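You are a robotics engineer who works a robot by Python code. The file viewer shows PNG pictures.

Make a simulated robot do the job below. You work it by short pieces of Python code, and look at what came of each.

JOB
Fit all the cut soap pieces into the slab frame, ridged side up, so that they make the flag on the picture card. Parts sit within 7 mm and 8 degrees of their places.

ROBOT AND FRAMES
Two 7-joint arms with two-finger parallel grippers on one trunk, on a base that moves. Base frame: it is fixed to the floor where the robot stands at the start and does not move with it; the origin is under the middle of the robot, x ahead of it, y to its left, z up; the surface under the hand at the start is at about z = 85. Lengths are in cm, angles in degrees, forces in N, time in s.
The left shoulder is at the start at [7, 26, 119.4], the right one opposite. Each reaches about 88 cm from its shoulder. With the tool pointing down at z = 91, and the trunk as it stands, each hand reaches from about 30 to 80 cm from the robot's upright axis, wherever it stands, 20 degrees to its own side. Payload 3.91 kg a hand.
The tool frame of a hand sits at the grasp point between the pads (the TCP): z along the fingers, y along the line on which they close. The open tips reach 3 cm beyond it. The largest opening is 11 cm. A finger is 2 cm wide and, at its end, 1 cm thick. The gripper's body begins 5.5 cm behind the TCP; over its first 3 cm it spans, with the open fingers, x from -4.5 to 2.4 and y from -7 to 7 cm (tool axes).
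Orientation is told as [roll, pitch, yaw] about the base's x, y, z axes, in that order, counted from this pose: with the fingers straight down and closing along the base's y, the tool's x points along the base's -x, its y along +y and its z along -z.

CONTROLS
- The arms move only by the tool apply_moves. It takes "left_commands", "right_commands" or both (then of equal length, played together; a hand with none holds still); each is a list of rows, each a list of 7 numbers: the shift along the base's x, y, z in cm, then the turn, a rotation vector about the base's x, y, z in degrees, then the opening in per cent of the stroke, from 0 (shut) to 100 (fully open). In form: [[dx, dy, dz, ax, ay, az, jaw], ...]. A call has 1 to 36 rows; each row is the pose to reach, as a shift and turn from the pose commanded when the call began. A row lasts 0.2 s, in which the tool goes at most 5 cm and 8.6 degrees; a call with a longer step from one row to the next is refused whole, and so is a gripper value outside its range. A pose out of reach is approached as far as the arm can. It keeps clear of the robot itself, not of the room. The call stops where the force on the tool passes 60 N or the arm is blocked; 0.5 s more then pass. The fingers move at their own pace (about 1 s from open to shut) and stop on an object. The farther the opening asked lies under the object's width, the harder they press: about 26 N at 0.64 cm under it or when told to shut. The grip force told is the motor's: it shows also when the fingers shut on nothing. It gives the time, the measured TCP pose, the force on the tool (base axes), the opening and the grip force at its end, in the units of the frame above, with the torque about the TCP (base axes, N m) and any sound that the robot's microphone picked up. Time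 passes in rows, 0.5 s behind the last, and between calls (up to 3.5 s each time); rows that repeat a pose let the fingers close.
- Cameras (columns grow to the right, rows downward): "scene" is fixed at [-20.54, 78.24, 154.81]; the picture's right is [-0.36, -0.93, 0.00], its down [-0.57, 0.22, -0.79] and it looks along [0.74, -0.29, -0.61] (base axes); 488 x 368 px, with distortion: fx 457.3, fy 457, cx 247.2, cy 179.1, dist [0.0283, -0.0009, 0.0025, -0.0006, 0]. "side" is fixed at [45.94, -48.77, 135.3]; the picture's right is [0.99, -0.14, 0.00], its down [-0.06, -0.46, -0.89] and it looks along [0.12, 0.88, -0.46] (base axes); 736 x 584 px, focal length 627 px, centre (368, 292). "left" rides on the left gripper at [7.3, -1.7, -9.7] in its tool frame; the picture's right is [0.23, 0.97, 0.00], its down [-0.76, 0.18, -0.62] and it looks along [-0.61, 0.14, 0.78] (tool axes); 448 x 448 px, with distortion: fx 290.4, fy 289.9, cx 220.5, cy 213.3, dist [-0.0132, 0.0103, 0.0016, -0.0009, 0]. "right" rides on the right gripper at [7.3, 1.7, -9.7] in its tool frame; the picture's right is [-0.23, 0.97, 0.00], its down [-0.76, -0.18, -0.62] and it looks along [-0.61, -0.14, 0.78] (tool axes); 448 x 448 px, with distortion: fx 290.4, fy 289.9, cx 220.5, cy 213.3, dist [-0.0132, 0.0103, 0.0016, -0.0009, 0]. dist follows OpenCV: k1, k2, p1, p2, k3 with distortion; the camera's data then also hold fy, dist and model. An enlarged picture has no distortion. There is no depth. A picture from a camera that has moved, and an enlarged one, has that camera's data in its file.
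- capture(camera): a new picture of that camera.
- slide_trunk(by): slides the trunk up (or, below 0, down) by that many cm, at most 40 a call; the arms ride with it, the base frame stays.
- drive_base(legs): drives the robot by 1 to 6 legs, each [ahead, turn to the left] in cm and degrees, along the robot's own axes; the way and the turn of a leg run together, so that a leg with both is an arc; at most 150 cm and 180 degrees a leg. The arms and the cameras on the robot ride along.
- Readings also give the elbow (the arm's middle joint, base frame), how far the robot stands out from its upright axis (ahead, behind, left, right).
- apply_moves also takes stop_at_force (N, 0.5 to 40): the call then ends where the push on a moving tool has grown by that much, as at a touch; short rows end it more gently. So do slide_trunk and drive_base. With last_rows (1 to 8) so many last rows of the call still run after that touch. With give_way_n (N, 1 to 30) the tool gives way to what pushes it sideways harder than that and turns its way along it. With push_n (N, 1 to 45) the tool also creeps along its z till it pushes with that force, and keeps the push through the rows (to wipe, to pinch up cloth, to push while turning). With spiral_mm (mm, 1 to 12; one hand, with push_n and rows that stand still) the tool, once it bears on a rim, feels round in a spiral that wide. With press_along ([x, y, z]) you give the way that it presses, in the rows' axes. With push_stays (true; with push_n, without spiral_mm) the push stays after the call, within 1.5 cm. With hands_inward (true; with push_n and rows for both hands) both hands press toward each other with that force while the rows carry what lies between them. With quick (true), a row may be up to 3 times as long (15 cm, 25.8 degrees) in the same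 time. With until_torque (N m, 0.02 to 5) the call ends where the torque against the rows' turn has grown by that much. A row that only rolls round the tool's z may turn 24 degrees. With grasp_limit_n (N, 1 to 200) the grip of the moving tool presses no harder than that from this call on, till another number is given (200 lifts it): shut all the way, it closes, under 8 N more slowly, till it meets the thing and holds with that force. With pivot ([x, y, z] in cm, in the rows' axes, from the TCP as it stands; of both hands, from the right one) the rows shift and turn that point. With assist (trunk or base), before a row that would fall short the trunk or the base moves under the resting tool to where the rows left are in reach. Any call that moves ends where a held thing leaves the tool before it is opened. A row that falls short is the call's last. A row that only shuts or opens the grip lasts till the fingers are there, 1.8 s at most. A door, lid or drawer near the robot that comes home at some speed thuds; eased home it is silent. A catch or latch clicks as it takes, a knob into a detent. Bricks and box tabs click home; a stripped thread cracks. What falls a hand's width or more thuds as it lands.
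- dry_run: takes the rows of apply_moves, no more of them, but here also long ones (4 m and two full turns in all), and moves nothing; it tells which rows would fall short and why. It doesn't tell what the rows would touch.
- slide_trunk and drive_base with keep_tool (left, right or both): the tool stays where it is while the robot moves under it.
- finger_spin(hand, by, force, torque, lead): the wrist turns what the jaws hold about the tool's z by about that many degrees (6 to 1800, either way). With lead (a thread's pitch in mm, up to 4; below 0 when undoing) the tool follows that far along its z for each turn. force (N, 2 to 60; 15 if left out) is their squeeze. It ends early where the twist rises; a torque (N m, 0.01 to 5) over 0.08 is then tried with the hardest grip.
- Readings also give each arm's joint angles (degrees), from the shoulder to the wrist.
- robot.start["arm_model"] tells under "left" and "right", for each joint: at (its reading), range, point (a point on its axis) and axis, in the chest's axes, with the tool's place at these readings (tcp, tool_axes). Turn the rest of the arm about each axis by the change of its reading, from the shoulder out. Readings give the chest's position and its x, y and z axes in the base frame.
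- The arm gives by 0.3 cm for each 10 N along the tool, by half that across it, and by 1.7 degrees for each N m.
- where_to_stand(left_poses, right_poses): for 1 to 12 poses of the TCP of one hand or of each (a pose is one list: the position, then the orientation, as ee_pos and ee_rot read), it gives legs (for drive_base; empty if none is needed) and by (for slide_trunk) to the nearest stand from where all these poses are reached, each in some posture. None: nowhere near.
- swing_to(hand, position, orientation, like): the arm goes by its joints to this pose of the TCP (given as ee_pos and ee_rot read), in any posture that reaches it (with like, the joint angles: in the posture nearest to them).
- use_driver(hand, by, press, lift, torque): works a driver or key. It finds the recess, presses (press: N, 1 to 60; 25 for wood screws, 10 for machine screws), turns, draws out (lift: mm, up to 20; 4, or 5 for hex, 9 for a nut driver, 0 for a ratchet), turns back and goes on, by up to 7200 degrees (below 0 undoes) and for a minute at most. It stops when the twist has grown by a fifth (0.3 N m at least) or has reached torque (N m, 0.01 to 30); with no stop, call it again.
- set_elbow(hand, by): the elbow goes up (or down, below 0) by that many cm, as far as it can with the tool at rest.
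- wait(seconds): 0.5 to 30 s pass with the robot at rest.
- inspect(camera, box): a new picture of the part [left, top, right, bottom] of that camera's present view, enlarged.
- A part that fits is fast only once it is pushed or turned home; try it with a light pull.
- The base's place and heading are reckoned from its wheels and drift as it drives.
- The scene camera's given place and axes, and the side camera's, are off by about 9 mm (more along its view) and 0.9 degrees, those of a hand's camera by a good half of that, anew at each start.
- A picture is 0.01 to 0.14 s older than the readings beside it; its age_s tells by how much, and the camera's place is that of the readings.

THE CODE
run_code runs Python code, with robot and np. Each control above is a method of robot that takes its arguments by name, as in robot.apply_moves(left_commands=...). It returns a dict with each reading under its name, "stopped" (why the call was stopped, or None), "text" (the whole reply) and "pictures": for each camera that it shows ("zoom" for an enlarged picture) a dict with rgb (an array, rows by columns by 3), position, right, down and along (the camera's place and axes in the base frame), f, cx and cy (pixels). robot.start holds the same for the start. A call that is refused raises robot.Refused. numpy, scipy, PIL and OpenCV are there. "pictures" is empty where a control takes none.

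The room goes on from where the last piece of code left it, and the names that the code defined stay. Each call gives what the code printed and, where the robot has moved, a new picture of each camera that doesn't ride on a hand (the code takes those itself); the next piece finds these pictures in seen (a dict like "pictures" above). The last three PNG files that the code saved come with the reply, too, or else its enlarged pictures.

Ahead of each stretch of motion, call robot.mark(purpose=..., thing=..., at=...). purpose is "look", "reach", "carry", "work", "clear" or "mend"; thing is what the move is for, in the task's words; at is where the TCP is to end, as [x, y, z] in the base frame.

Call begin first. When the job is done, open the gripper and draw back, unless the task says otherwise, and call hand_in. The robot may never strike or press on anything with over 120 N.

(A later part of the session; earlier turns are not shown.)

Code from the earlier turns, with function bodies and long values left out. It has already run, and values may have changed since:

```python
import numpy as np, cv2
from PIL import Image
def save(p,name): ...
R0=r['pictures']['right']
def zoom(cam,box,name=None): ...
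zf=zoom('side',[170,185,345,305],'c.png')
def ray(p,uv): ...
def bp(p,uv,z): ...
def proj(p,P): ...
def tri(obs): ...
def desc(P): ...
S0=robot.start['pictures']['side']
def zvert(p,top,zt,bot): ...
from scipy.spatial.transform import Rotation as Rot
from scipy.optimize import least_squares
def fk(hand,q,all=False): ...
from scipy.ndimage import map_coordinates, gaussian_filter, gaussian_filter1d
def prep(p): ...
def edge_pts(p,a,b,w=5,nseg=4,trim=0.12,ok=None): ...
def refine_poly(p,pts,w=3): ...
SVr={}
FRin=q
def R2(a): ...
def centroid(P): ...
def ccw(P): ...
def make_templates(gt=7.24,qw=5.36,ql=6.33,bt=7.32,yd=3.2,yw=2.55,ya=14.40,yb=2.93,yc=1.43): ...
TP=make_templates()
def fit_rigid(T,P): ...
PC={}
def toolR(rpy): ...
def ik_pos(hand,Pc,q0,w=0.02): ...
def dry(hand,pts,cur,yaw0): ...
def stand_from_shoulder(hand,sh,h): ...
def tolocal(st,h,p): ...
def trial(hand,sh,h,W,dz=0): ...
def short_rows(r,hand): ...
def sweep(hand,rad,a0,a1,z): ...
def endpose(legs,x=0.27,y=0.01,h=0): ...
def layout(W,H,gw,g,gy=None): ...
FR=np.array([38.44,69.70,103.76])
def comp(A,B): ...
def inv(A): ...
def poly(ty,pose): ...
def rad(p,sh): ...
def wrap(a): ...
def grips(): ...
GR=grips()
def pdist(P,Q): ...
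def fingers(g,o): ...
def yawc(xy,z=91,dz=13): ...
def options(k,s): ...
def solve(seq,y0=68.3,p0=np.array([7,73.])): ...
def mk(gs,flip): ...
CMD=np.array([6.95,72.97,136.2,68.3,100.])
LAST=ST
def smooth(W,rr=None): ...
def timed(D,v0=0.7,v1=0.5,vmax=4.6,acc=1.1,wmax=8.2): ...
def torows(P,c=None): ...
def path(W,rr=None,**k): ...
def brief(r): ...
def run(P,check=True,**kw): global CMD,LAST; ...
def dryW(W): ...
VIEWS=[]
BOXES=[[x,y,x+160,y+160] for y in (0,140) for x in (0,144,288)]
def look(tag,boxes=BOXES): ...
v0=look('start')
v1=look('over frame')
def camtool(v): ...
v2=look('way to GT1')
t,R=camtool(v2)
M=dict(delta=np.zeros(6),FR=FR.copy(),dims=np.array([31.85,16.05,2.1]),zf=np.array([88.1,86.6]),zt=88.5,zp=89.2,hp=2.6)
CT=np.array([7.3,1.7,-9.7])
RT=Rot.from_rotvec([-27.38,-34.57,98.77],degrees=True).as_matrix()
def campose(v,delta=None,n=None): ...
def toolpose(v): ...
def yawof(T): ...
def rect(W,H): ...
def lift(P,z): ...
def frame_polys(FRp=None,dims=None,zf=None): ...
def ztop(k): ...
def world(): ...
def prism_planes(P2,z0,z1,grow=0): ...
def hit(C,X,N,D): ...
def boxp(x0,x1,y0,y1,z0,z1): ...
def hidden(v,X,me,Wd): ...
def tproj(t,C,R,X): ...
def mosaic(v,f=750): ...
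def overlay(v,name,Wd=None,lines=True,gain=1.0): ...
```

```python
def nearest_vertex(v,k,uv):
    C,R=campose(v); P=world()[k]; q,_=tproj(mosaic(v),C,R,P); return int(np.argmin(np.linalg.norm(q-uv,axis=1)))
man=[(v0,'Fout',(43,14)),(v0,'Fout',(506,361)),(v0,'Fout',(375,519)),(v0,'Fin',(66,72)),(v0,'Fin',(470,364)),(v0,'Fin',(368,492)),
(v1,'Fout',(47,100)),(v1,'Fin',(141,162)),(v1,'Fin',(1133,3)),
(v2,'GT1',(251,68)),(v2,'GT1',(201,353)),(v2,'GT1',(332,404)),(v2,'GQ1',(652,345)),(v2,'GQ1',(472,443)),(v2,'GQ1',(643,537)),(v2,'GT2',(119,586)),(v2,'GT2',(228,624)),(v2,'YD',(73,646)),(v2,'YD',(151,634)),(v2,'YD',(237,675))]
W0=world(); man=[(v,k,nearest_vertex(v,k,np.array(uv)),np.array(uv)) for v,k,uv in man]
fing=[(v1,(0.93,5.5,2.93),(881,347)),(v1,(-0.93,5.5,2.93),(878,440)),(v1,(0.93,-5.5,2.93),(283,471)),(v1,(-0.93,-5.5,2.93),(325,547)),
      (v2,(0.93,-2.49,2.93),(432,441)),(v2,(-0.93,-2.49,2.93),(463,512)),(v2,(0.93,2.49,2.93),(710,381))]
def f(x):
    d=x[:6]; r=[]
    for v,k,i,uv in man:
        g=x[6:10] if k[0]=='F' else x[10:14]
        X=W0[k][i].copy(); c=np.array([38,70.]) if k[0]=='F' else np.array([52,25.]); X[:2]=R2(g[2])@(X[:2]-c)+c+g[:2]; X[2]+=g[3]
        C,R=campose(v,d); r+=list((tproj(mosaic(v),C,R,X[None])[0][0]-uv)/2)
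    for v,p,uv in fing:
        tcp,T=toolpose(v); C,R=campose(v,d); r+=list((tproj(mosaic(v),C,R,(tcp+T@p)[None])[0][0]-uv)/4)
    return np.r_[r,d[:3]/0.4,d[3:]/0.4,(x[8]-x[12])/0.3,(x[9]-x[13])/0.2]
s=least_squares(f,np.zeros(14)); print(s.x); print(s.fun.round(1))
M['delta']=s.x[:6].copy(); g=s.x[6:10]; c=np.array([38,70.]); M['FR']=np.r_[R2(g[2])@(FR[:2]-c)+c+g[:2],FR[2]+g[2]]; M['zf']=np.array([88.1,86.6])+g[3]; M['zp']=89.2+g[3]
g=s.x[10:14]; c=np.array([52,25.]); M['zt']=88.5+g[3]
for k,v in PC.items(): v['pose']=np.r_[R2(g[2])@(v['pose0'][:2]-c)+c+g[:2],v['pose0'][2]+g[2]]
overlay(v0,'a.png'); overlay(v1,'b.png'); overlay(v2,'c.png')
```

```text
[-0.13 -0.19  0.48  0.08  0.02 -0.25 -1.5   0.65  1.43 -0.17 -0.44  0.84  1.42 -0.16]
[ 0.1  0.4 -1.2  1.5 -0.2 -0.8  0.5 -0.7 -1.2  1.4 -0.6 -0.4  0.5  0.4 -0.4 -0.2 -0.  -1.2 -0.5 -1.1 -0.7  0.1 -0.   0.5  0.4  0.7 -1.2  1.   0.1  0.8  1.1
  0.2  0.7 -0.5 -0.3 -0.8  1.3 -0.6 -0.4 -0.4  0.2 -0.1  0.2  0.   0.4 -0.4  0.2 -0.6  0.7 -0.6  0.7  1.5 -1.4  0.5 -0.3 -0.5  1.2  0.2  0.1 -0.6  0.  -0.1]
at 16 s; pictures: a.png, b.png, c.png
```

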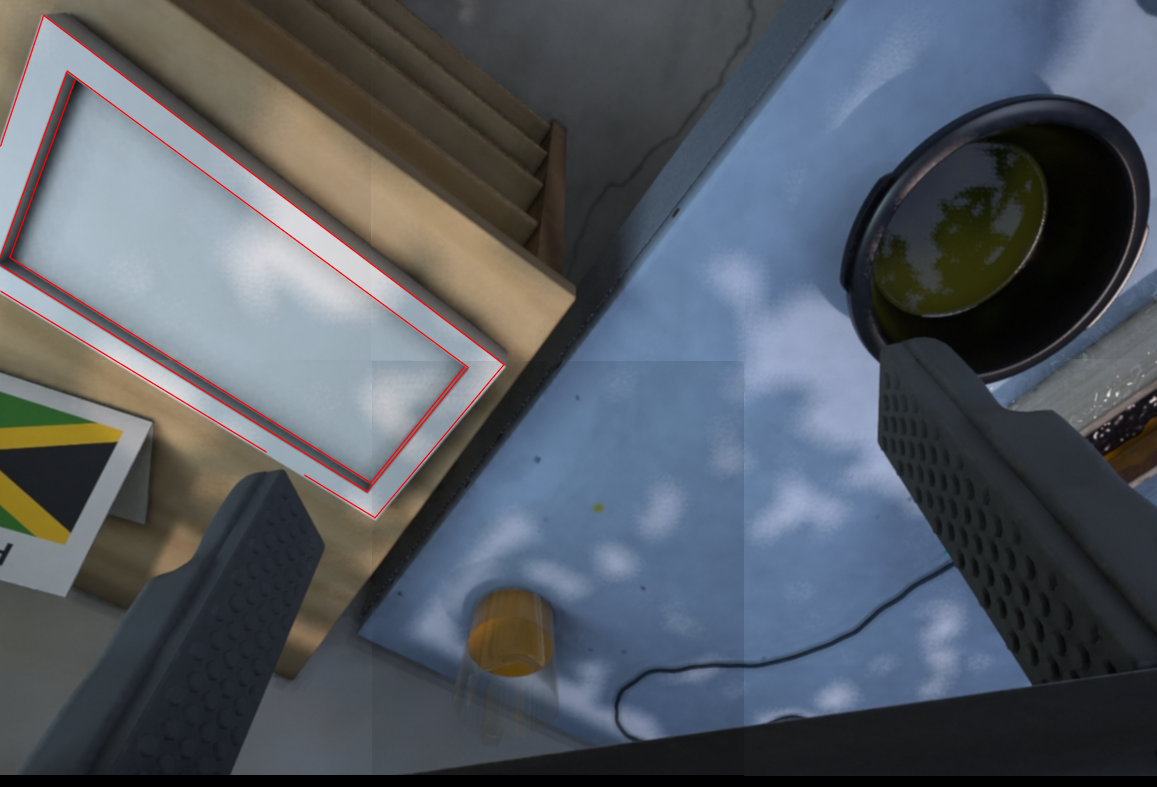

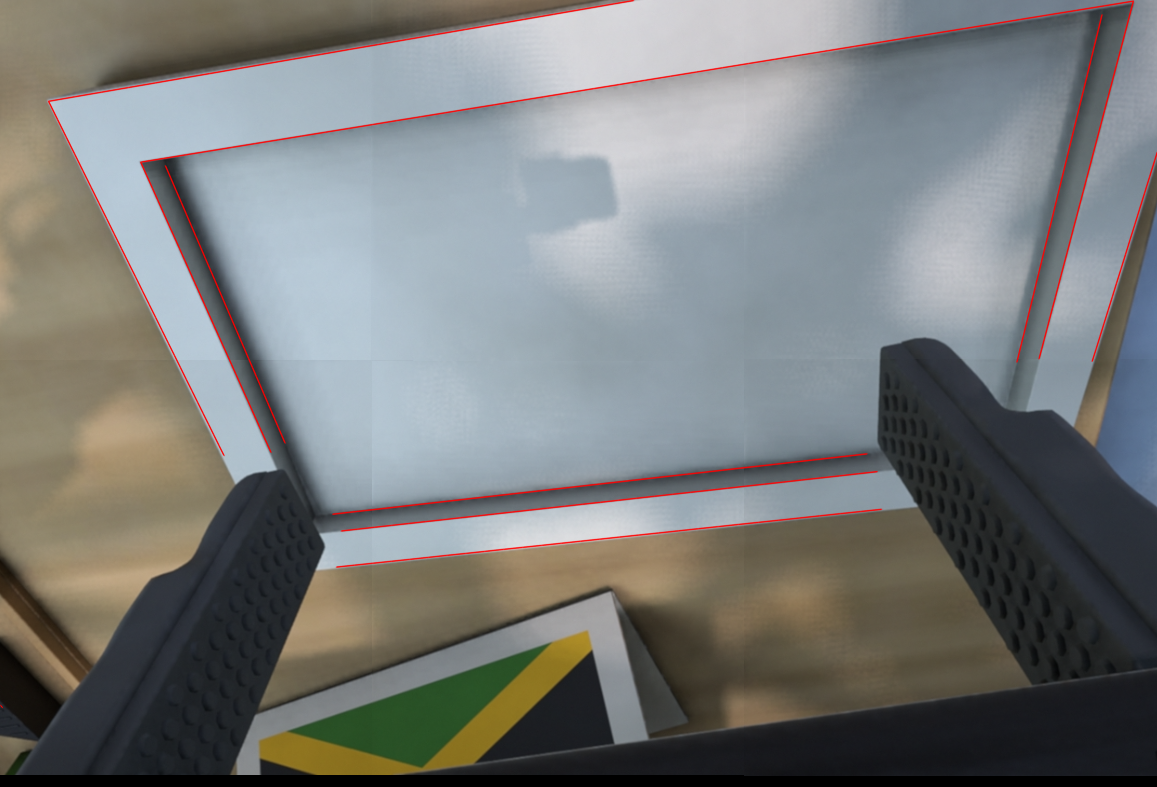

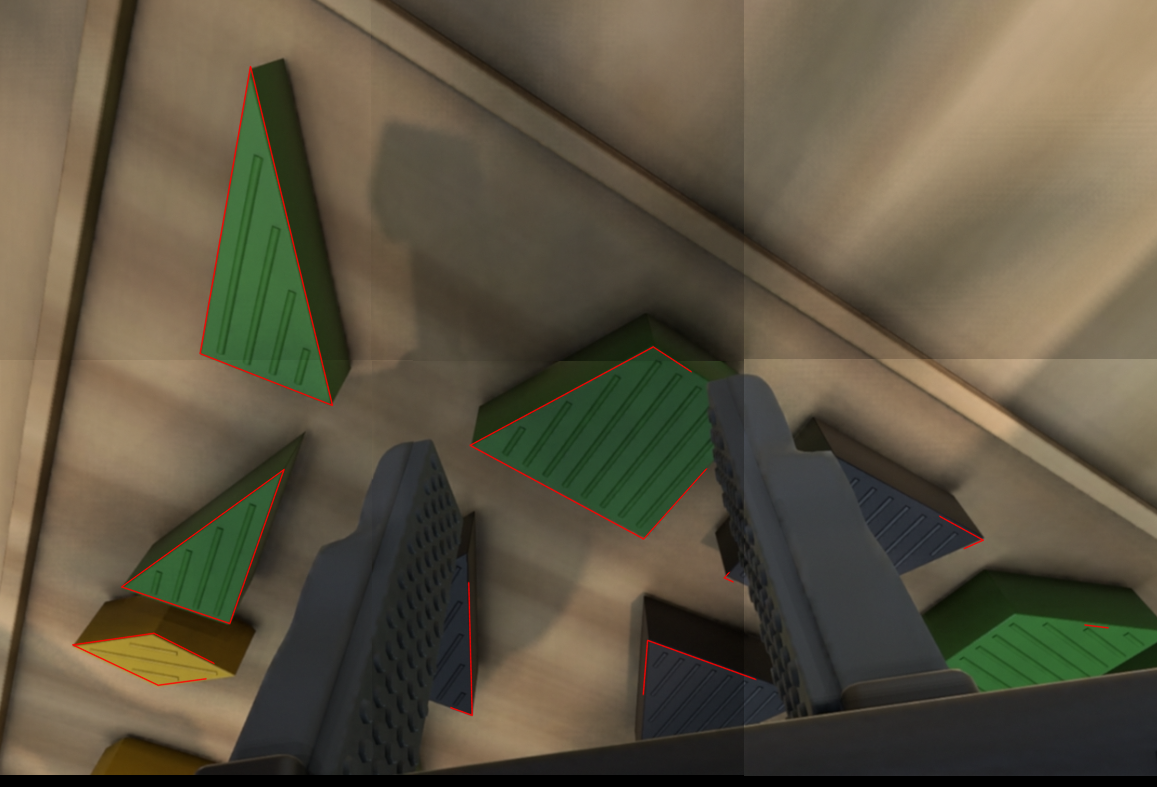

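```python
def extract(v,keys=None,wcm=0.15,thr=1.5,Wd=None,first=0.45):
    Wd=Wd or world(); C,R=campose(v); out=[]
    for k,P in Wd.items():
        if keys is not None and k not in keys: continue
        for i in range(len(P)):
            A,B=P[i],P[(i+1)%len(P)]; L=np.linalg.norm(B-A); ns=max(2,int(round(L/(1.0 if k[0]=='F' else 0.55))))
            tr=min(0.25/L,0.2); ts=np.linspace(tr,1-tr,ns+1); X=A+ts[:,None]*(B-A)
            zc=((X-C)@R)[:,2]
            if (zc<3).all(): continue
            h=hidden(v,X,k,Wd)|(zc<3)
            e=(B-A)/L; no=np.array([e[1],-e[0],0])*(-1 if k=='Fin' else 1)   # away from the own top face
            for j in range(ns):
                if h[j] or h[j+1]: continue
                bt=None
                for t in v['tiles']:
                    uv,z=tproj(t,C,R,X[j:j+2]); mg=min(uv.min(),447-uv.max())
                    if bt is None or mg>bt[0]: bt=(mg,t,uv,z.mean())
                mg,t,uv,z=bt; w=max(2.5,wcm*t['f']/z)
                if mg<w+4: continue
                d=uv[1]-uv[0]; Lp=np.linalg.norm(d)
                if Lp<4: continue
                d/=Lp; n=np.array([-d[1],d[0]])
                if (tproj(t,C,R,X[j:j+1]+0.1*no)[0][0]-uv[0])@n<0: n=-n
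                offs=np.arange(-w-2.5,w+2.51,0.25); G=uv[0]+np.linspace(0,Lp,int(Lp)+1)[:,None,None]*d+offs[None,:,None]*n
                im=prep(t); pr=np.stack([map_coordinates(im[...,c],[G[...,1],G[...,0]],order=1,mode='nearest').mean(0) for c in range(3)],-1)
                g=np.linalg.norm(gaussian_filter1d(pr,2,axis=0,order=1,mode='nearest'),axis=1)*4
                pk=[a for a in range(1,len(g)-1) if abs(offs[a])<=w and g[a]>=g[a-1] and g[a]>g[a+1] and g[a]>thr]
                if not pk: continue
                gm=max(g[a] for a in pk); a=[a for a in pk if g[a]>=first*gm][0]
                s=0.5*(g[a-1]-g[a+1])/(g[a-1]-2*g[a]+g[a+1]); q=uv.mean(0)+(offs[a]+0.25*s)*n
                out.append((k,i,(q[0]-t['cx'])/t['f'],(q[1]-t['cy'])/t['f'],g[a]))
    v['meas']=[m for m in v.get('meas',[]) if keys is not None and m[0] not in keys]+out
    return out
def mres(meas,C,R,Wd):
    """signed angle (rad) of each measured ray from its model edge"""
    if not meas: return np.zeros(0)
    A=np.array([Wd[m[0]][m[1]] for m in meas])-C; B=np.array([Wd[m[0]][(m[1]+1)%len(Wd[m[0]])] for m in meas])-C
    d=np.array([(m[2],m[3],1) for m in meas])@R.T; n=np.cross(A,B)
    return (n*d).sum(1)/np.linalg.norm(n,axis=1)/np.linalg.norm(d,axis=1)
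def rob(r,c=1.5): return np.sign(r)*c*np.sqrt(np.log1p((r/c)**2))
SH=np.array([7.24,5.36,6.33,7.32,3.2,2.55,14.40,2.93]); SH0=SH.copy()
def trayprior(poses):
    ks=list(poses); P0=np.array([PC[k]['pose0'] for k in ks]); P=np.array([poses[k] for k in ks])
    A=np.c_[P0[:,:2]-P0[:,:2].mean(0),np.ones(len(ks))]; Mx=np.linalg.lstsq(A,P[:,:2],rcond=None)[0]
    th=np.degrees(np.arctan2(Mx[0,1]-Mx[1,0],Mx[0,0]+Mx[1,1]))
    return np.r_[(P[:,:2]-A@Mx).ravel()/0.05,(P[:,2]-P0[:,2]-th)/0.3,(Mx[0,0]-Mx[1,1])/0.005,(Mx[0,1]+Mx[1,0])/0.005,((Mx[0,0]+Mx[1,1])/2-1)/0.006]
for k,v in PC.items(): v['tray']=v['pose'].copy()
def BA(views,sig=0.001,verbose=True,nt=0.06,nr=0.1):
    global SH,TP,GR
    ks=list(PC); x0=np.r_[M['delta'],M['FR'],M['dims'],M['zf'],M['zt'],SH,np.concatenate([PC[k]['tray'] for k in ks]),np.concatenate([v.get('n',np.zeros(6)) for v in views])]
    ms=[[m for m in v['meas'] if m[0][0]=='F' or v['where'][m[0]]=='tray'] for v in views]; o=23+3*len(ks)
    def f(x):
        T=make_templates(*x[15:23]); Wd=frame_polys(x[6:9],x[9:12],x[12:14]); ps={k:x[23+3*i:26+3*i] for i,k in enumerate(ks)}
        for k,p in ps.items(): Wd[k]=lift(T[PC[k]['type']]@R2(p[2]).T+p[:2],x[14])
        r=[]
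        for j,v in enumerate(views):
            n=x[o+6*j:o+6*j+6]; C,R=campose(v,x[:6],n); w=np.array([0.2 if m[0]=='Ffl' else 1 for m in ms[j]])
            r+=[rob(mres(ms[j],C,R,Wd)/sig*w)*0.6,n[:3]/nt,n[3:]/nr]
        for v,p,uv in fing:
            vv=dict(C=v['C'],R=v['R']); tcp,Tt=toolpose(vv); C,R=campose(vv,x[:6]); r.append((tproj(mosaic(v),C,R,(tcp+Tt@p)[None])[0][0]-uv)/5)
        r+=[x[:3]/0.4,x[3:6]/0.4,(x[15:23]-SH0)/0.04,trayprior(ps),[(x[14]-x[12]-0.4)/0.15]]
        return np.concatenate(r)
    s=least_squares(f,x0,max_nfev=12,x_scale='jac'); x=s.x
    M['delta'],M['FR'],M['dims'],M['zf'],M['zt']=x[:6].copy(),x[6:9].copy(),x[9:12].copy(),x[12:14].copy(),x[14]; SH=x[15:23].copy(); TP=make_templates(*SH); GR=grips()
    for i,k in enumerate(ks):
        PC[k]['tray']=x[23+3*i:26+3*i].copy()
        if PC[k]['where']=='tray': PC[k]['pose']=PC[k]['tray'].copy()
    for j,v in enumerate(views): v['n']=x[o+6*j:o+6*j+6].copy()
    if verbose:
        sd=np.sqrt(np.diag(np.linalg.pinv(s.jac.T@s.jac)))
        with np.printoptions(precision=3):
            print('delta',x[:6],sd[:6]); print('frame',x[6:14],sd[6:14]); print('zt',round(x[14],3),round(sd[14],3),'shape',SH)
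            Wd=world(); Wd.update({k:lift(poly(PC[k]['type'],PC[k]['tray']),M['zt']) for k in PC})
            for j,v in enumerate(views): print(v['tag'],len(ms[j]),'med mrad',round(1e3*np.median(np.abs(mres(ms[j],*campose(v),Wd))),2) if ms[j] else None,v['n'])
_look=look
def look(tag,**k):
    v=_look(tag,**k); v['where']={k:p['where'] for k,p in PC.items()}; return v
for v in VIEWS: v['where']={k:'tray' for k in PC}
for it in range(2):
    for v in VIEWS: extract(v,wcm=0.25 if it==0 else 0.12)
    BA(VIEWS,verbose=it==1)
g=comp(PC['GT1']['pose'],GR['GT'][0]); print(g)
run(path([(g[0]+0.7,g[1]+1.5,94.6,g[2]+2,42),(g[0],g[1],93.3,g[2],42)],rr=[2]))
v3=look('over GT1'); extract(v3,wcm=0.25); BA(VIEWS); extract(v3,wcm=0.12); overlay(v3,'c.png'); overlay(v1,'b.png')
print(camtool(v3)[0])
```

```text
delta [-0.147 -0.149  0.504  0.247  0.101 -0.199] [0.053 0.052 0.102 0.142 0.169 0.198]
frame [ 36.951  70.4   105.121  32.106  16.117   2.156  87.764  86.171] [0.112 0.088 0.257 0.078 0.048 0.011 0.142 0.164]
zt 88.234 0.129 shape [ 7.228  5.358  6.342  7.307  3.202  2.55  14.4    2.93 ]
start 238 med mrad 0.19 [ 0.011  0.007 -0.002  0.02  -0.    -0.008]
over frame 189 med mrad 0.23 [-0.011 -0.007  0.013 -0.02   0.034  0.02 ]
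way to GT1 149 med mrad 0.17 [ 0.     0.    -0.011 -0.004 -0.002  0.001]
[ 47.19  27.69 -39.6 ]
t 17.9 pos [47.25, 27.65, 93.3] rot [0.1, -0.3, -39.5] err [ 0.06 -0.04  0.  ] 0.1 F [-0.3, 0.1, 0.3] T [-0.01, -0.01, -0.03] open 4.69 0.0 q [85, 90, -136, 137, -50, -35, -128] chest 135.03  
   ! right joints allow a turn about the tool's z of: [300.0, -40.0]
delta [-0.165 -0.129  0.523  0.324  0.175 -0.261] [0.05  0.05  0.101 0.131 0.156 0.185]
frame [ 36.936  70.411 105.218  32.121  16.114   2.156  87.721  86.126] [0.109 0.087 0.24  0.077 0.047 0.011 0.14  0.163]
zt 88.14 0.117 shape [ 7.207  5.36   6.355  7.301  3.199  2.55  14.4    2.93 ]
start 238 med mrad 0.18 [ 0.011  0.006  0.006  0.025 -0.015 -0.017]
over frame 189 med mrad 0.22 [-0.011 -0.006 -0.003 -0.027  0.028  0.028]
way to GT1 149 med mrad 0.19 [ 0.052  0.033 -0.061  0.041 -0.033  0.04 ]
over GT1 80 med mrad 0.37 [-0.052 -0.033  0.058 -0.011  0.037 -0.03 ]
[ 7.27  1.7  -9.71]
at 18 s; pictures: scene, side, c.png, b.png
```

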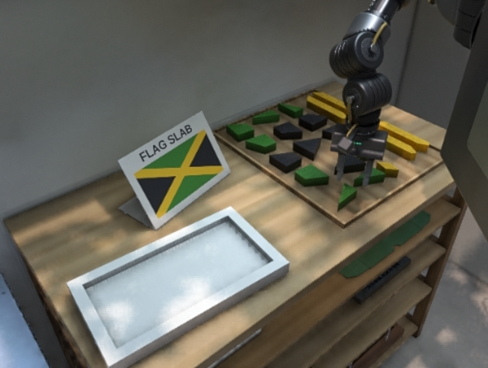

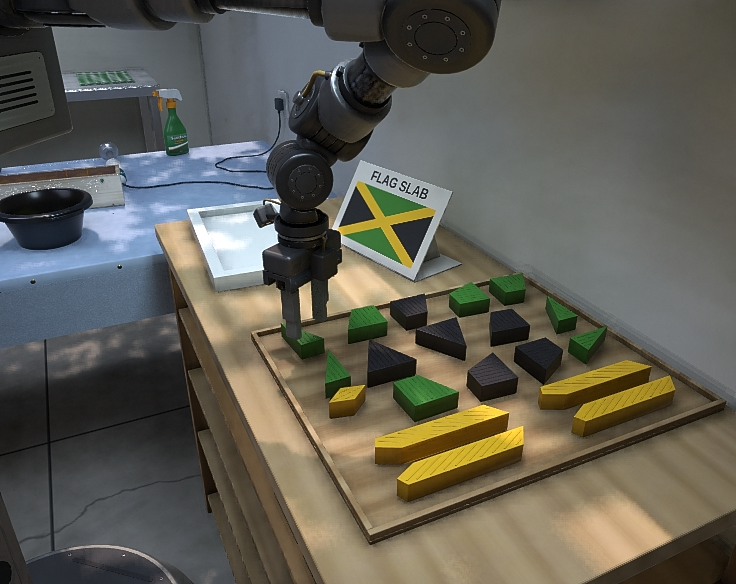

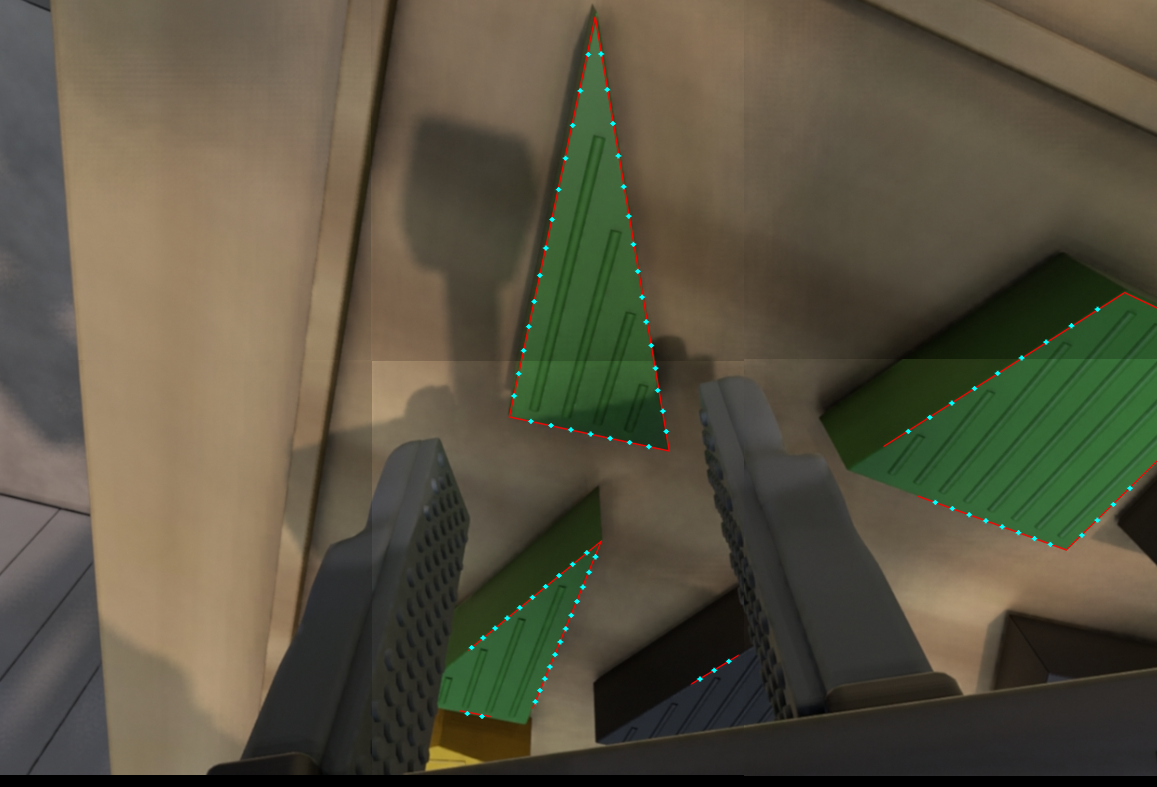

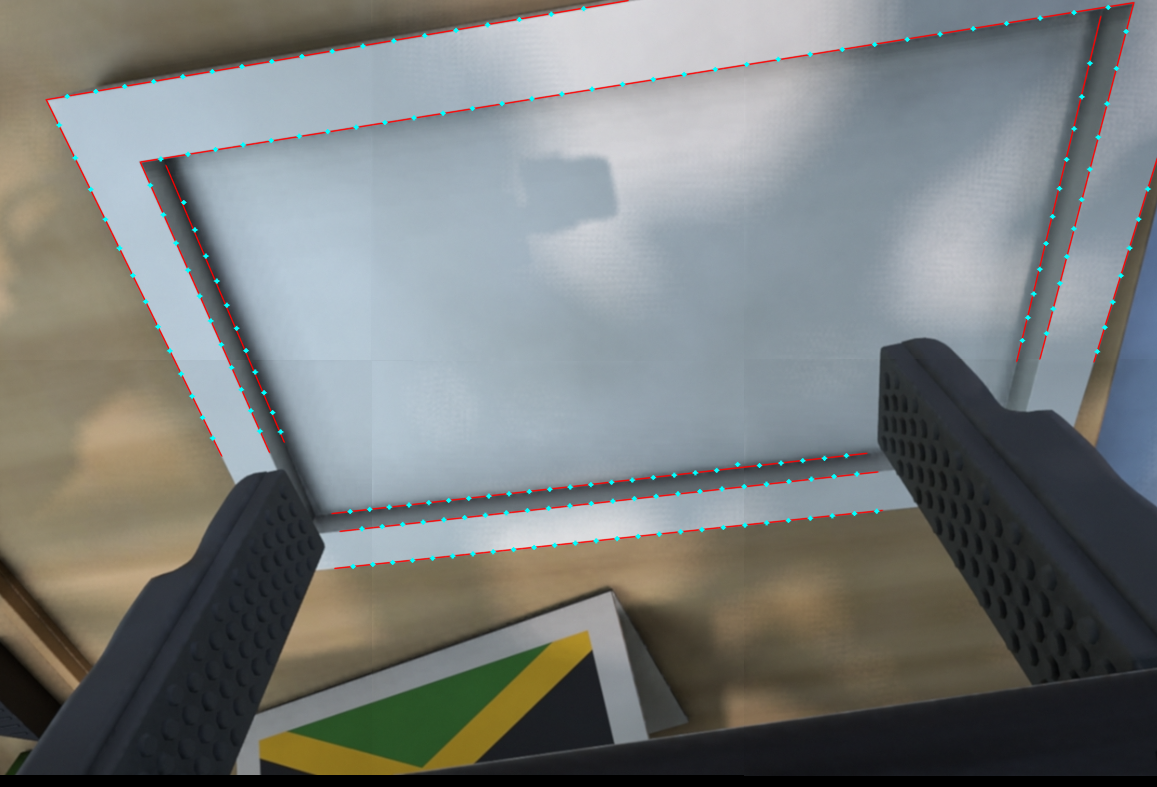

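```python
def corr(v):
    """true tool pose minus commanded pose in this view"""
    tcp,T=toolpose(v); return np.r_[tcp-v['cmd'][:3],wrap(yawof(T)-v['cmd'][3])]
g=comp(PC['GT1']['pose'],GR['GT'][0]); e=corr(v3); print(g,e)
DEPTH=0.7
run(path([(g[0]-e[0],g[1]-e[1],M['zt']+3-DEPTH-e[2],g[2]-e[3],37)]))
v4=look('at GT1'); extract(v4,wcm=0.2); BA(VIEWS); extract(v4,wcm=0.12); overlay(v4,'c.png')
a=zoom('side',[250,295,350,375],'a.png'); b=zoom('scene',[310,160,390,220],'b.png')
```

```text
[ 47.26  27.71 -39.44] [ 0.03 -0.09  0.06  0.06]
t 19.0 pos [47.44, 27.68, 90.54] rot [0.0, -0.3, -39.5] err [ 0.21 -0.12  0.16] -0.0 F [-0.1, -0.5, -0.9] T [0.0, 0.01, 0.02] open 4.11 0.2 q [80, 86, -138, 133, -41, -36, -132] chest 135.03  
   ! right joints allow a turn about the tool's z of: [300.0, -40.0]
delta [-0.172 -0.115  0.538  0.382  0.203 -0.251] [0.049 0.05  0.101 0.126 0.153 0.183]
frame [ 36.929  70.413 105.229  32.14   16.115   2.157  87.675  86.078] [0.108 0.086 0.237 0.077 0.047 0.011 0.139 0.162]
zt 88.043 0.112 shape [ 7.208  5.364  6.362  7.303  3.199  2.55  14.4    2.93 ]
start 238 med mrad 0.17 [ 0.012  0.01   0.014  0.038 -0.034 -0.017]
over frame 189 med mrad 0.2 [-0.012 -0.01  -0.02  -0.042  0.024  0.034]
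way to GT1 149 med mrad 0.2 [ 0.059  0.066 -0.108  0.069 -0.035  0.018]
over GT1 83 med mrad 0.33 [-0.052 -0.003 -0.009  0.023  0.047 -0.037]
at GT1 57 med mrad 0.43 [-0.007 -0.063  0.122 -0.023 -0.005  0.024]
at 19 s; pictures: scene, side, c.png, a.png, b.png
```

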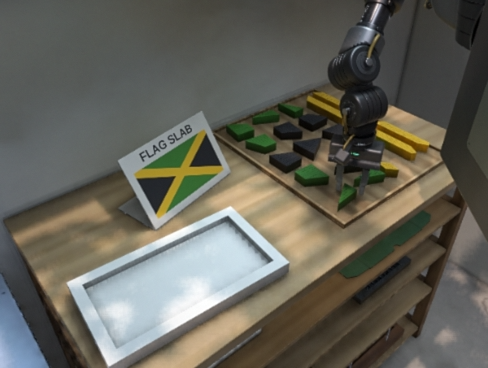

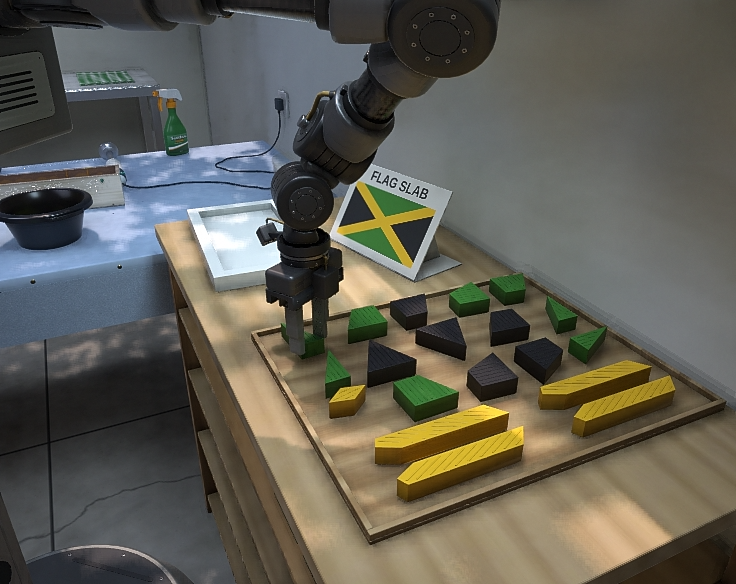

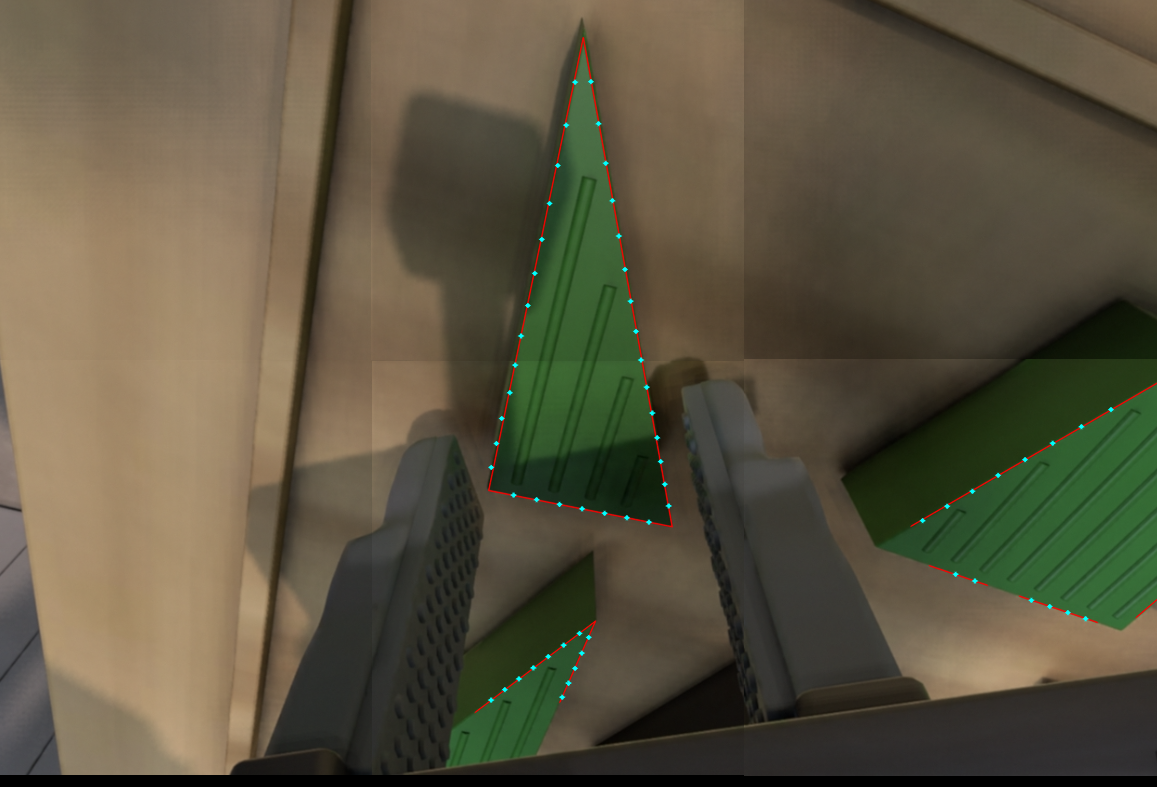

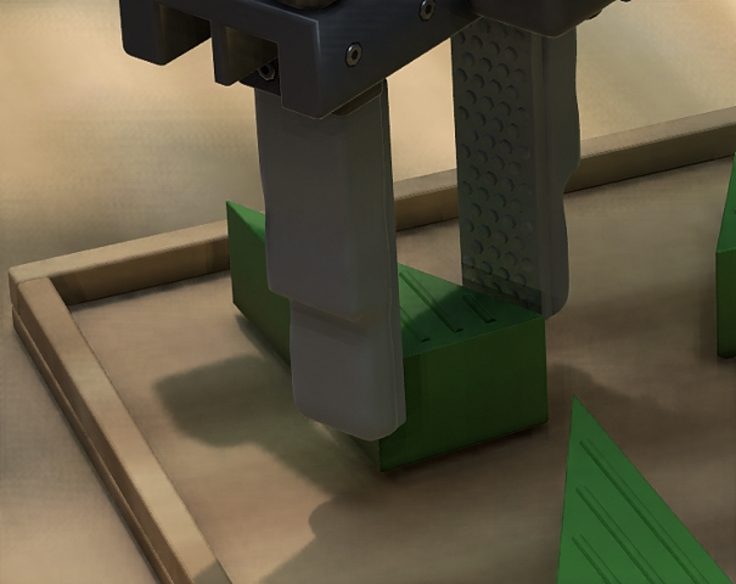

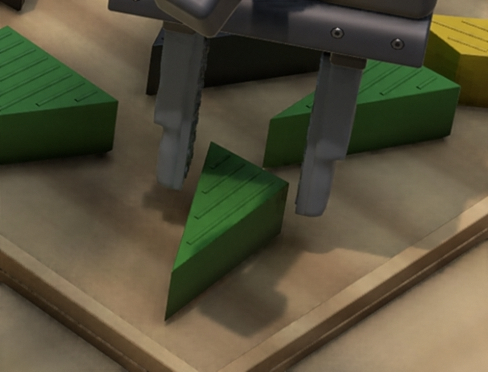

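```python
# calibrate the side camera to the present map
W0={k:lift(poly(PC[k]['type'],PC[k]['tray']),M['zt']) for k in PC}; W0.update(frame_polys())
obs=[]
for k,(z,q) in SVr.items():
    P=np.array([bp(z,uv,88.5)[:2] for uv in q]); P0=poly(PC[k]['type'],PC[k]['pose0'])
    for uv,p in zip(q,P): obs.append((W0[k][np.argmin(np.linalg.norm(P0-p,axis=1))],(uv-[z['cx'],z['cy']])/z['f']))
for uv in FRin:
    p=bp(zf,uv,88.1); obs.append((W0['Fin'][np.argmin(np.linalg.norm(W0['Fin']-p,axis=1))],(uv-[zf['cx'],zf['cy']])/zf['f']))
RS0=np.stack([S0['right'],S0['down'],S0['along']],1); u_,s_,vt_=np.linalg.svd(RS0); RS0=u_@vt_
XO=np.array([o[0] for o in obs]); UO=np.array([o[1] for o in obs])
def f(x):
    c=(XO-S0['position']-x[:3])@(RS0@Rot.from_rotvec(x[3:],degrees=True).as_matrix()); return ((c[:,:2]/c[:,2:]-UO)*1e3).ravel()
s=least_squares(f,np.zeros(6),loss='soft_l1',f_scale=0.3); SC=S0['position']+s.x[:3]; SR=RS0@Rot.from_rotvec(s.x[3:],degrees=True).as_matrix(); print(s.x,np.median(np.abs(s.fun)),s.fun[-8:])
def tipdraw(z,v,name,pieces=()):
    im=cv2.resize(z['rgb'],None,fx=1.5,fy=1.5,interpolation=cv2.INTER_CUBIC); tcp,T=toolpose(v); o=v['open']/2
    def dr(P,col):
        uv,_=tproj(z,SC,SR,P); cv2.polylines(im,[(((uv+0.5)*1.5-0.5)*16).astype(np.int32)],True,col,1,cv2.LINE_AA,4)
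    for sg in (1,-1): dr(np.array([[1,sg*o,3],[-1,sg*o,3],[-1,sg*(o+1),3],[1,sg*(o+1),3]])@T.T+tcp,(255,0,0))
    for k in pieces:
        P=world()[k]; dr(P,(255,255,0)); dr(P-[0,0,2.4],(0,255,255))
    Image.fromarray(im).save(name)
tipdraw(a,v4,'a.png',['GT1','GT2']); print(toolpose(v4)[0],M['zt'])
im=mosaic(v4)['rgb'].copy(); tcp,T=toolpose(v4); C,R=campose(v4); o=v4['open']/2
for sg in (1,-1):
    for P in (np.array([[1,sg*o,3],[-1,sg*o,3],[-1,sg*(o+1),3],[1,sg*(o+1),3]]),np.array([[1,sg*o,3],[-1,sg*o,3],[-1,sg*o,-3],[1,sg*o,-3]])):
        uv,_=tproj(mosaic(v4),C,R,P@T.T+tcp); cv2.polylines(im,[(uv*16).astype(np.int32)],True,(255,0,0),1,cv2.LINE_AA,4)
Image.fromarray(cv2.resize(im[330:700,330:850],None,fx=2,fy=2,interpolation=cv2.INTER_CUBIC)).save('b.png')
```

```text
[ 1.67  0.45 -0.46  0.1  -1.37 -0.85] 0.17399386884096868 [ 0.49 -0.17  0.48 -0.18  0.65 -0.64  0.52 -0.63]
[47.35 27.83 90.56] 88.04254926598438
at 19 s; pictures: a.png, b.png
```

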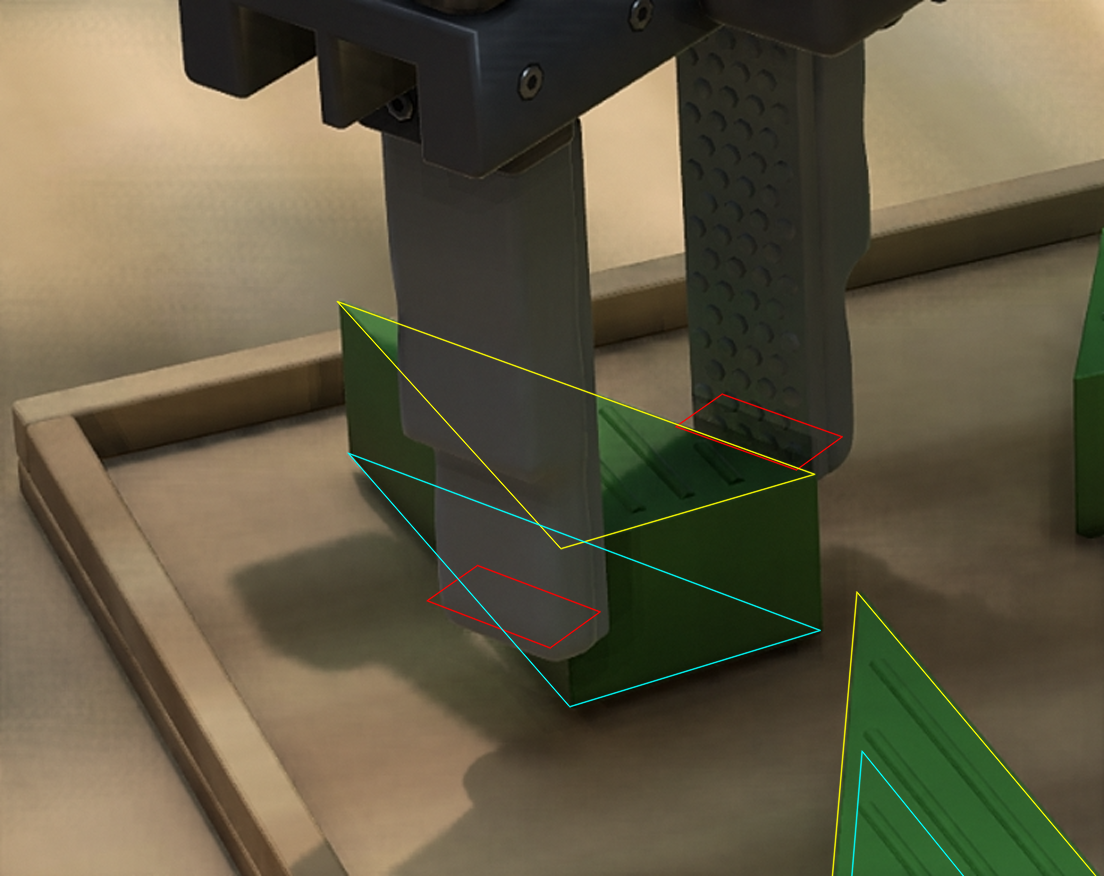

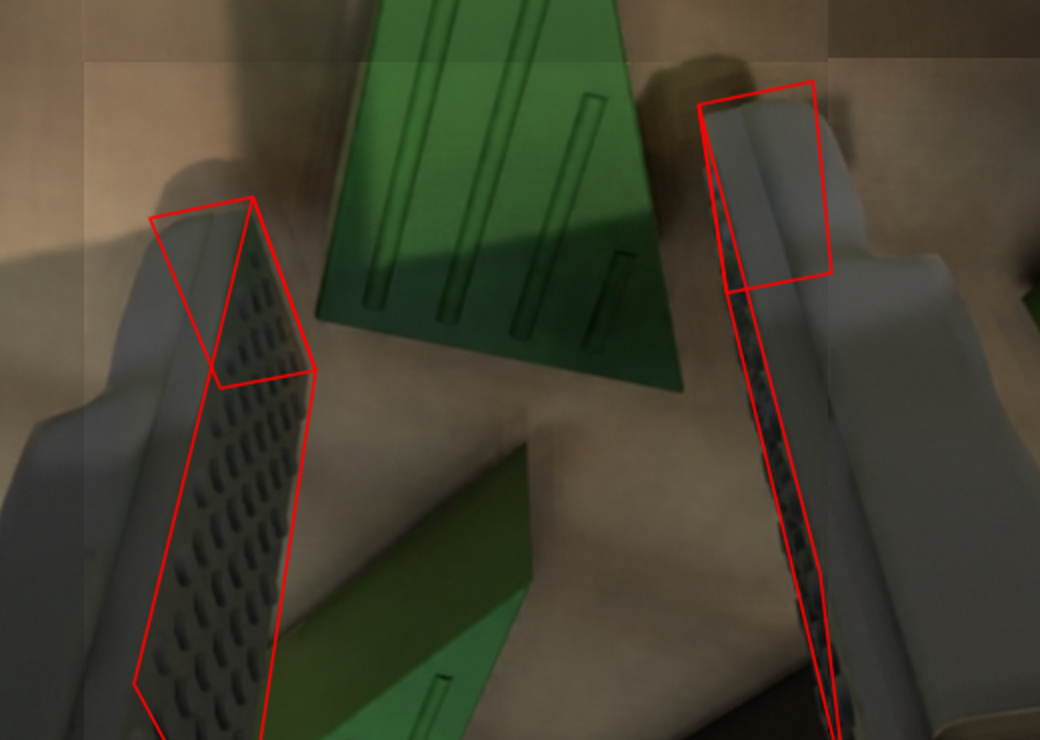

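```python
side_obs=[]
for k,(z,q) in SVr.items():
    P0=poly(PC[k]['type'],PC[k]['pose0'])
    for uv in q: side_obs.append((k,int(np.argmin(np.linalg.norm(P0-bp(z,uv,88.5)[:2],axis=1))),(uv-[z['cx'],z['cy']])/z['f']))
for uv in FRin: side_obs.append(('Fin',int(np.argmin(np.linalg.norm(W0['Fin']-bp(zf,uv,88.1),axis=1))),(uv-[zf['cx'],zf['cy']])/zf['f']))
M['side']=s.x.copy(); M['pad']=np.array([0.1,0.0]); DZP=[0.24,0.05]
from scipy.sparse import lil_matrix
def BA(views,sig=0.001,verbose=True,nt=0.08,nr=0.1):
    global SH,TP,GR,SC,SR
    ks=list(PC); x0=np.r_[M['delta'],M['FR'],M['dims'],M['zf'],M['zt'],SH,M['side'],M['pad'],np.concatenate([PC[k]['tray'] for k in ks]),np.concatenate([v.get('n',np.zeros(6)) for v in views])]
    ms=[[m for m in v['meas'] if m[0][0]=='F' or v['where'][m[0]]=='tray'] for v in views]; o=31+3*len(ks); UO=np.array([s[2] for s in side_obs])
    ws=[np.array([0.2 if m[0]=='Ffl' else 1 for m in mm]) for mm in ms]
    def Wof(x):
        T=make_templates(*x[15:23]); Wd=frame_polys(x[6:9],x[9:12],x[12:14])
        for i,k in enumerate(ks): p=x[31+3*i:34+3*i]; Wd[k]=lift(T[PC[k]['type']]@R2(p[2]).T+p[:2],x[14])
        return Wd
    def fv(x,Wd,j):
        n=x[o+6*j:o+6*j+6]; C,R=campose(views[j],x[:6],n)
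        return np.r_[rob(mres(ms[j],C,R,Wd)/sig*ws[j])*0.6,n[:3]/nt,n[3:]/nr]
    def f(x):
        Wd=Wof(x); r=[fv(x,Wd,j) for j in range(len(views))]
        for v,p,uv in fing:
            vv=dict(C=v['C'],R=v['R']); tcp,Tt=toolpose(vv); C,R=campose(vv,x[:6]); p=np.array(p)+[np.sign(p[0])*x[30],np.sign(p[1])*x[29],0]; r.append((tproj(mosaic(v),C,R,(tcp+Tt@p)[None])[0][0]-uv)/4)
        c=(np.array([Wd[s[0]][s[1]] for s in side_obs])-S0['position']-x[23:26])@(RS0@Rot.from_rotvec(x[26:29],degrees=True).as_matrix())
        r+=[rob(((c[:,:2]/c[:,2:]-UO)/0.0003).ravel()),x[:3]/0.4,x[3:6]/0.4,(x[15:23]-SH0)/0.1,x[29:31]/0.2,[(x[2]-DZP[0])/DZP[1]]]
        return np.concatenate(r)
    def jac(x):
        f0=f(x); J=np.zeros((len(f0),len(x))); st=np.r_[0,np.cumsum([len(m)+6 for m in ms])]; Wd=Wof(x)
        for i in range(len(x)):
            y=x.copy(); y[i]+=1e-5
            if i<o: J[:,i]=(f(y)-f0)/1e-5
            else: j=(i-o)//6; J[st[j]:st[j+1],i]=(fv(y,Wd,j)-f0[st[j]:st[j+1]])/1e-5
        return J
    s=least_squares(f,x0,jac=jac,max_nfev=15,x_scale='jac'); x=s.x
    M['delta'],M['FR'],M['dims'],M['zf'],M['zt']=x[:6].copy(),x[6:9].copy(),x[9:12].copy(),x[12:14].copy(),x[14]; SH=x[15:23].copy(); TP=make_templates(*SH); GR=grips()
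    M['side']=x[23:29].copy(); M['pad']=x[29:31].copy(); SC=S0['position']+x[23:26]; SR=RS0@Rot.from_rotvec(x[26:29],degrees=True).as_matrix()
    for i,k in enumerate(ks):
        PC[k]['tray']=x[31+3*i:34+3*i].copy()
        if PC[k]['where']=='tray': PC[k]['pose']=PC[k]['tray'].copy()
    for j,v in enumerate(views): v['n']=x[o+6*j:o+6*j+6].copy()
    if verbose:
        sd=np.sqrt(np.diag(np.linalg.pinv(s.jac.T@s.jac)))
        with np.printoptions(precision=3):
            print('delta',x[:6],sd[:6],'pad',x[29:31]); print('frame',x[6:14],sd[6:14]); print('zt',round(x[14],3),round(sd[14],3),'shape',SH)
            Wd=Wof(x)
            for j,v in enumerate(views): print(v['tag'],len(ms[j]),'med mrad',round(1e3*np.median(np.abs(mres(ms[j],*campose(v),Wd))),2) if ms[j] else None,v['n'],corr(v))
BA(VIEWS); tipdraw(a,v4,'a.png',['GT1'])
tcp,T=toolpose(v4); print('piece in tool',(world()['GT1']-tcp)@T)
r=run([np.r_[CMD[:4],0]],grasp_limit_n=15)
v5=look('grip GT1'); extract(v5,wcm=0.3); overlay(v5,'c.png')
b=zoom('side',[250,295,350,375],'b.png')
```

```text
delta [-0.171 -0.069  0.246  0.383  0.182 -0.311] [0.04  0.042 0.048 0.11  0.119 0.113] pad [ 0.105 -0.006]
frame [ 36.776  70.339 105.272  32.077  16.084   2.154  87.995  86.402] [0.086 0.09  0.136 0.056 0.034 0.01  0.084 0.116]
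zt 88.296 0.087 shape [ 7.225  5.39   6.364  7.346  3.221  2.572 14.462  2.931]
start 238 med mrad 0.18 [ 0.005  0.038 -0.013  0.071  0.021 -0.006] [ 0.105  0.016 -0.014 -0.039]
over frame 189 med mrad 0.19 [-0.005 -0.037 -0.01  -0.034  0.016  0.032] [ 0.315 -0.156 -0.196  0.181]
way to GT1 149 med mrad 0.26 [ 0.08   0.088 -0.122  0.022 -0.005  0.023] [ 0.21  -0.173  0.209 -0.1  ]
over GT1 83 med mrad 0.37 [-0.055 -0.018 -0.003  0.026  0.053 -0.036] [ 0.027 -0.076  0.002  0.049]
at GT1 61 med mrad 0.36 [-0.023 -0.07   0.148 -0.033  0.013  0.019] [ 0.103  0.02   0.211 -0.124]
piece in tool [[-0.02 -1.71  2.29]
 [-1.63  1.52  2.3 ]
 [ 6.45  1.49  2.26]]
t 20.0 pos [47.46, 27.7, 90.49] rot [0.0, -0.3, -39.5] err [ 0.23 -0.1   0.11] -0.0 F [0.4, 0.9, -0.5] T [0.01, 0.01, 0.02] open 3.16 14.7 q [80, 86, -138, 133, -41, -36, -132] chest 135.03  
   ! right joints allow a turn about the tool's z of: [300.0, -40.0]
at 20 s; pictures: scene, side, a.png, c.png, b.png
```

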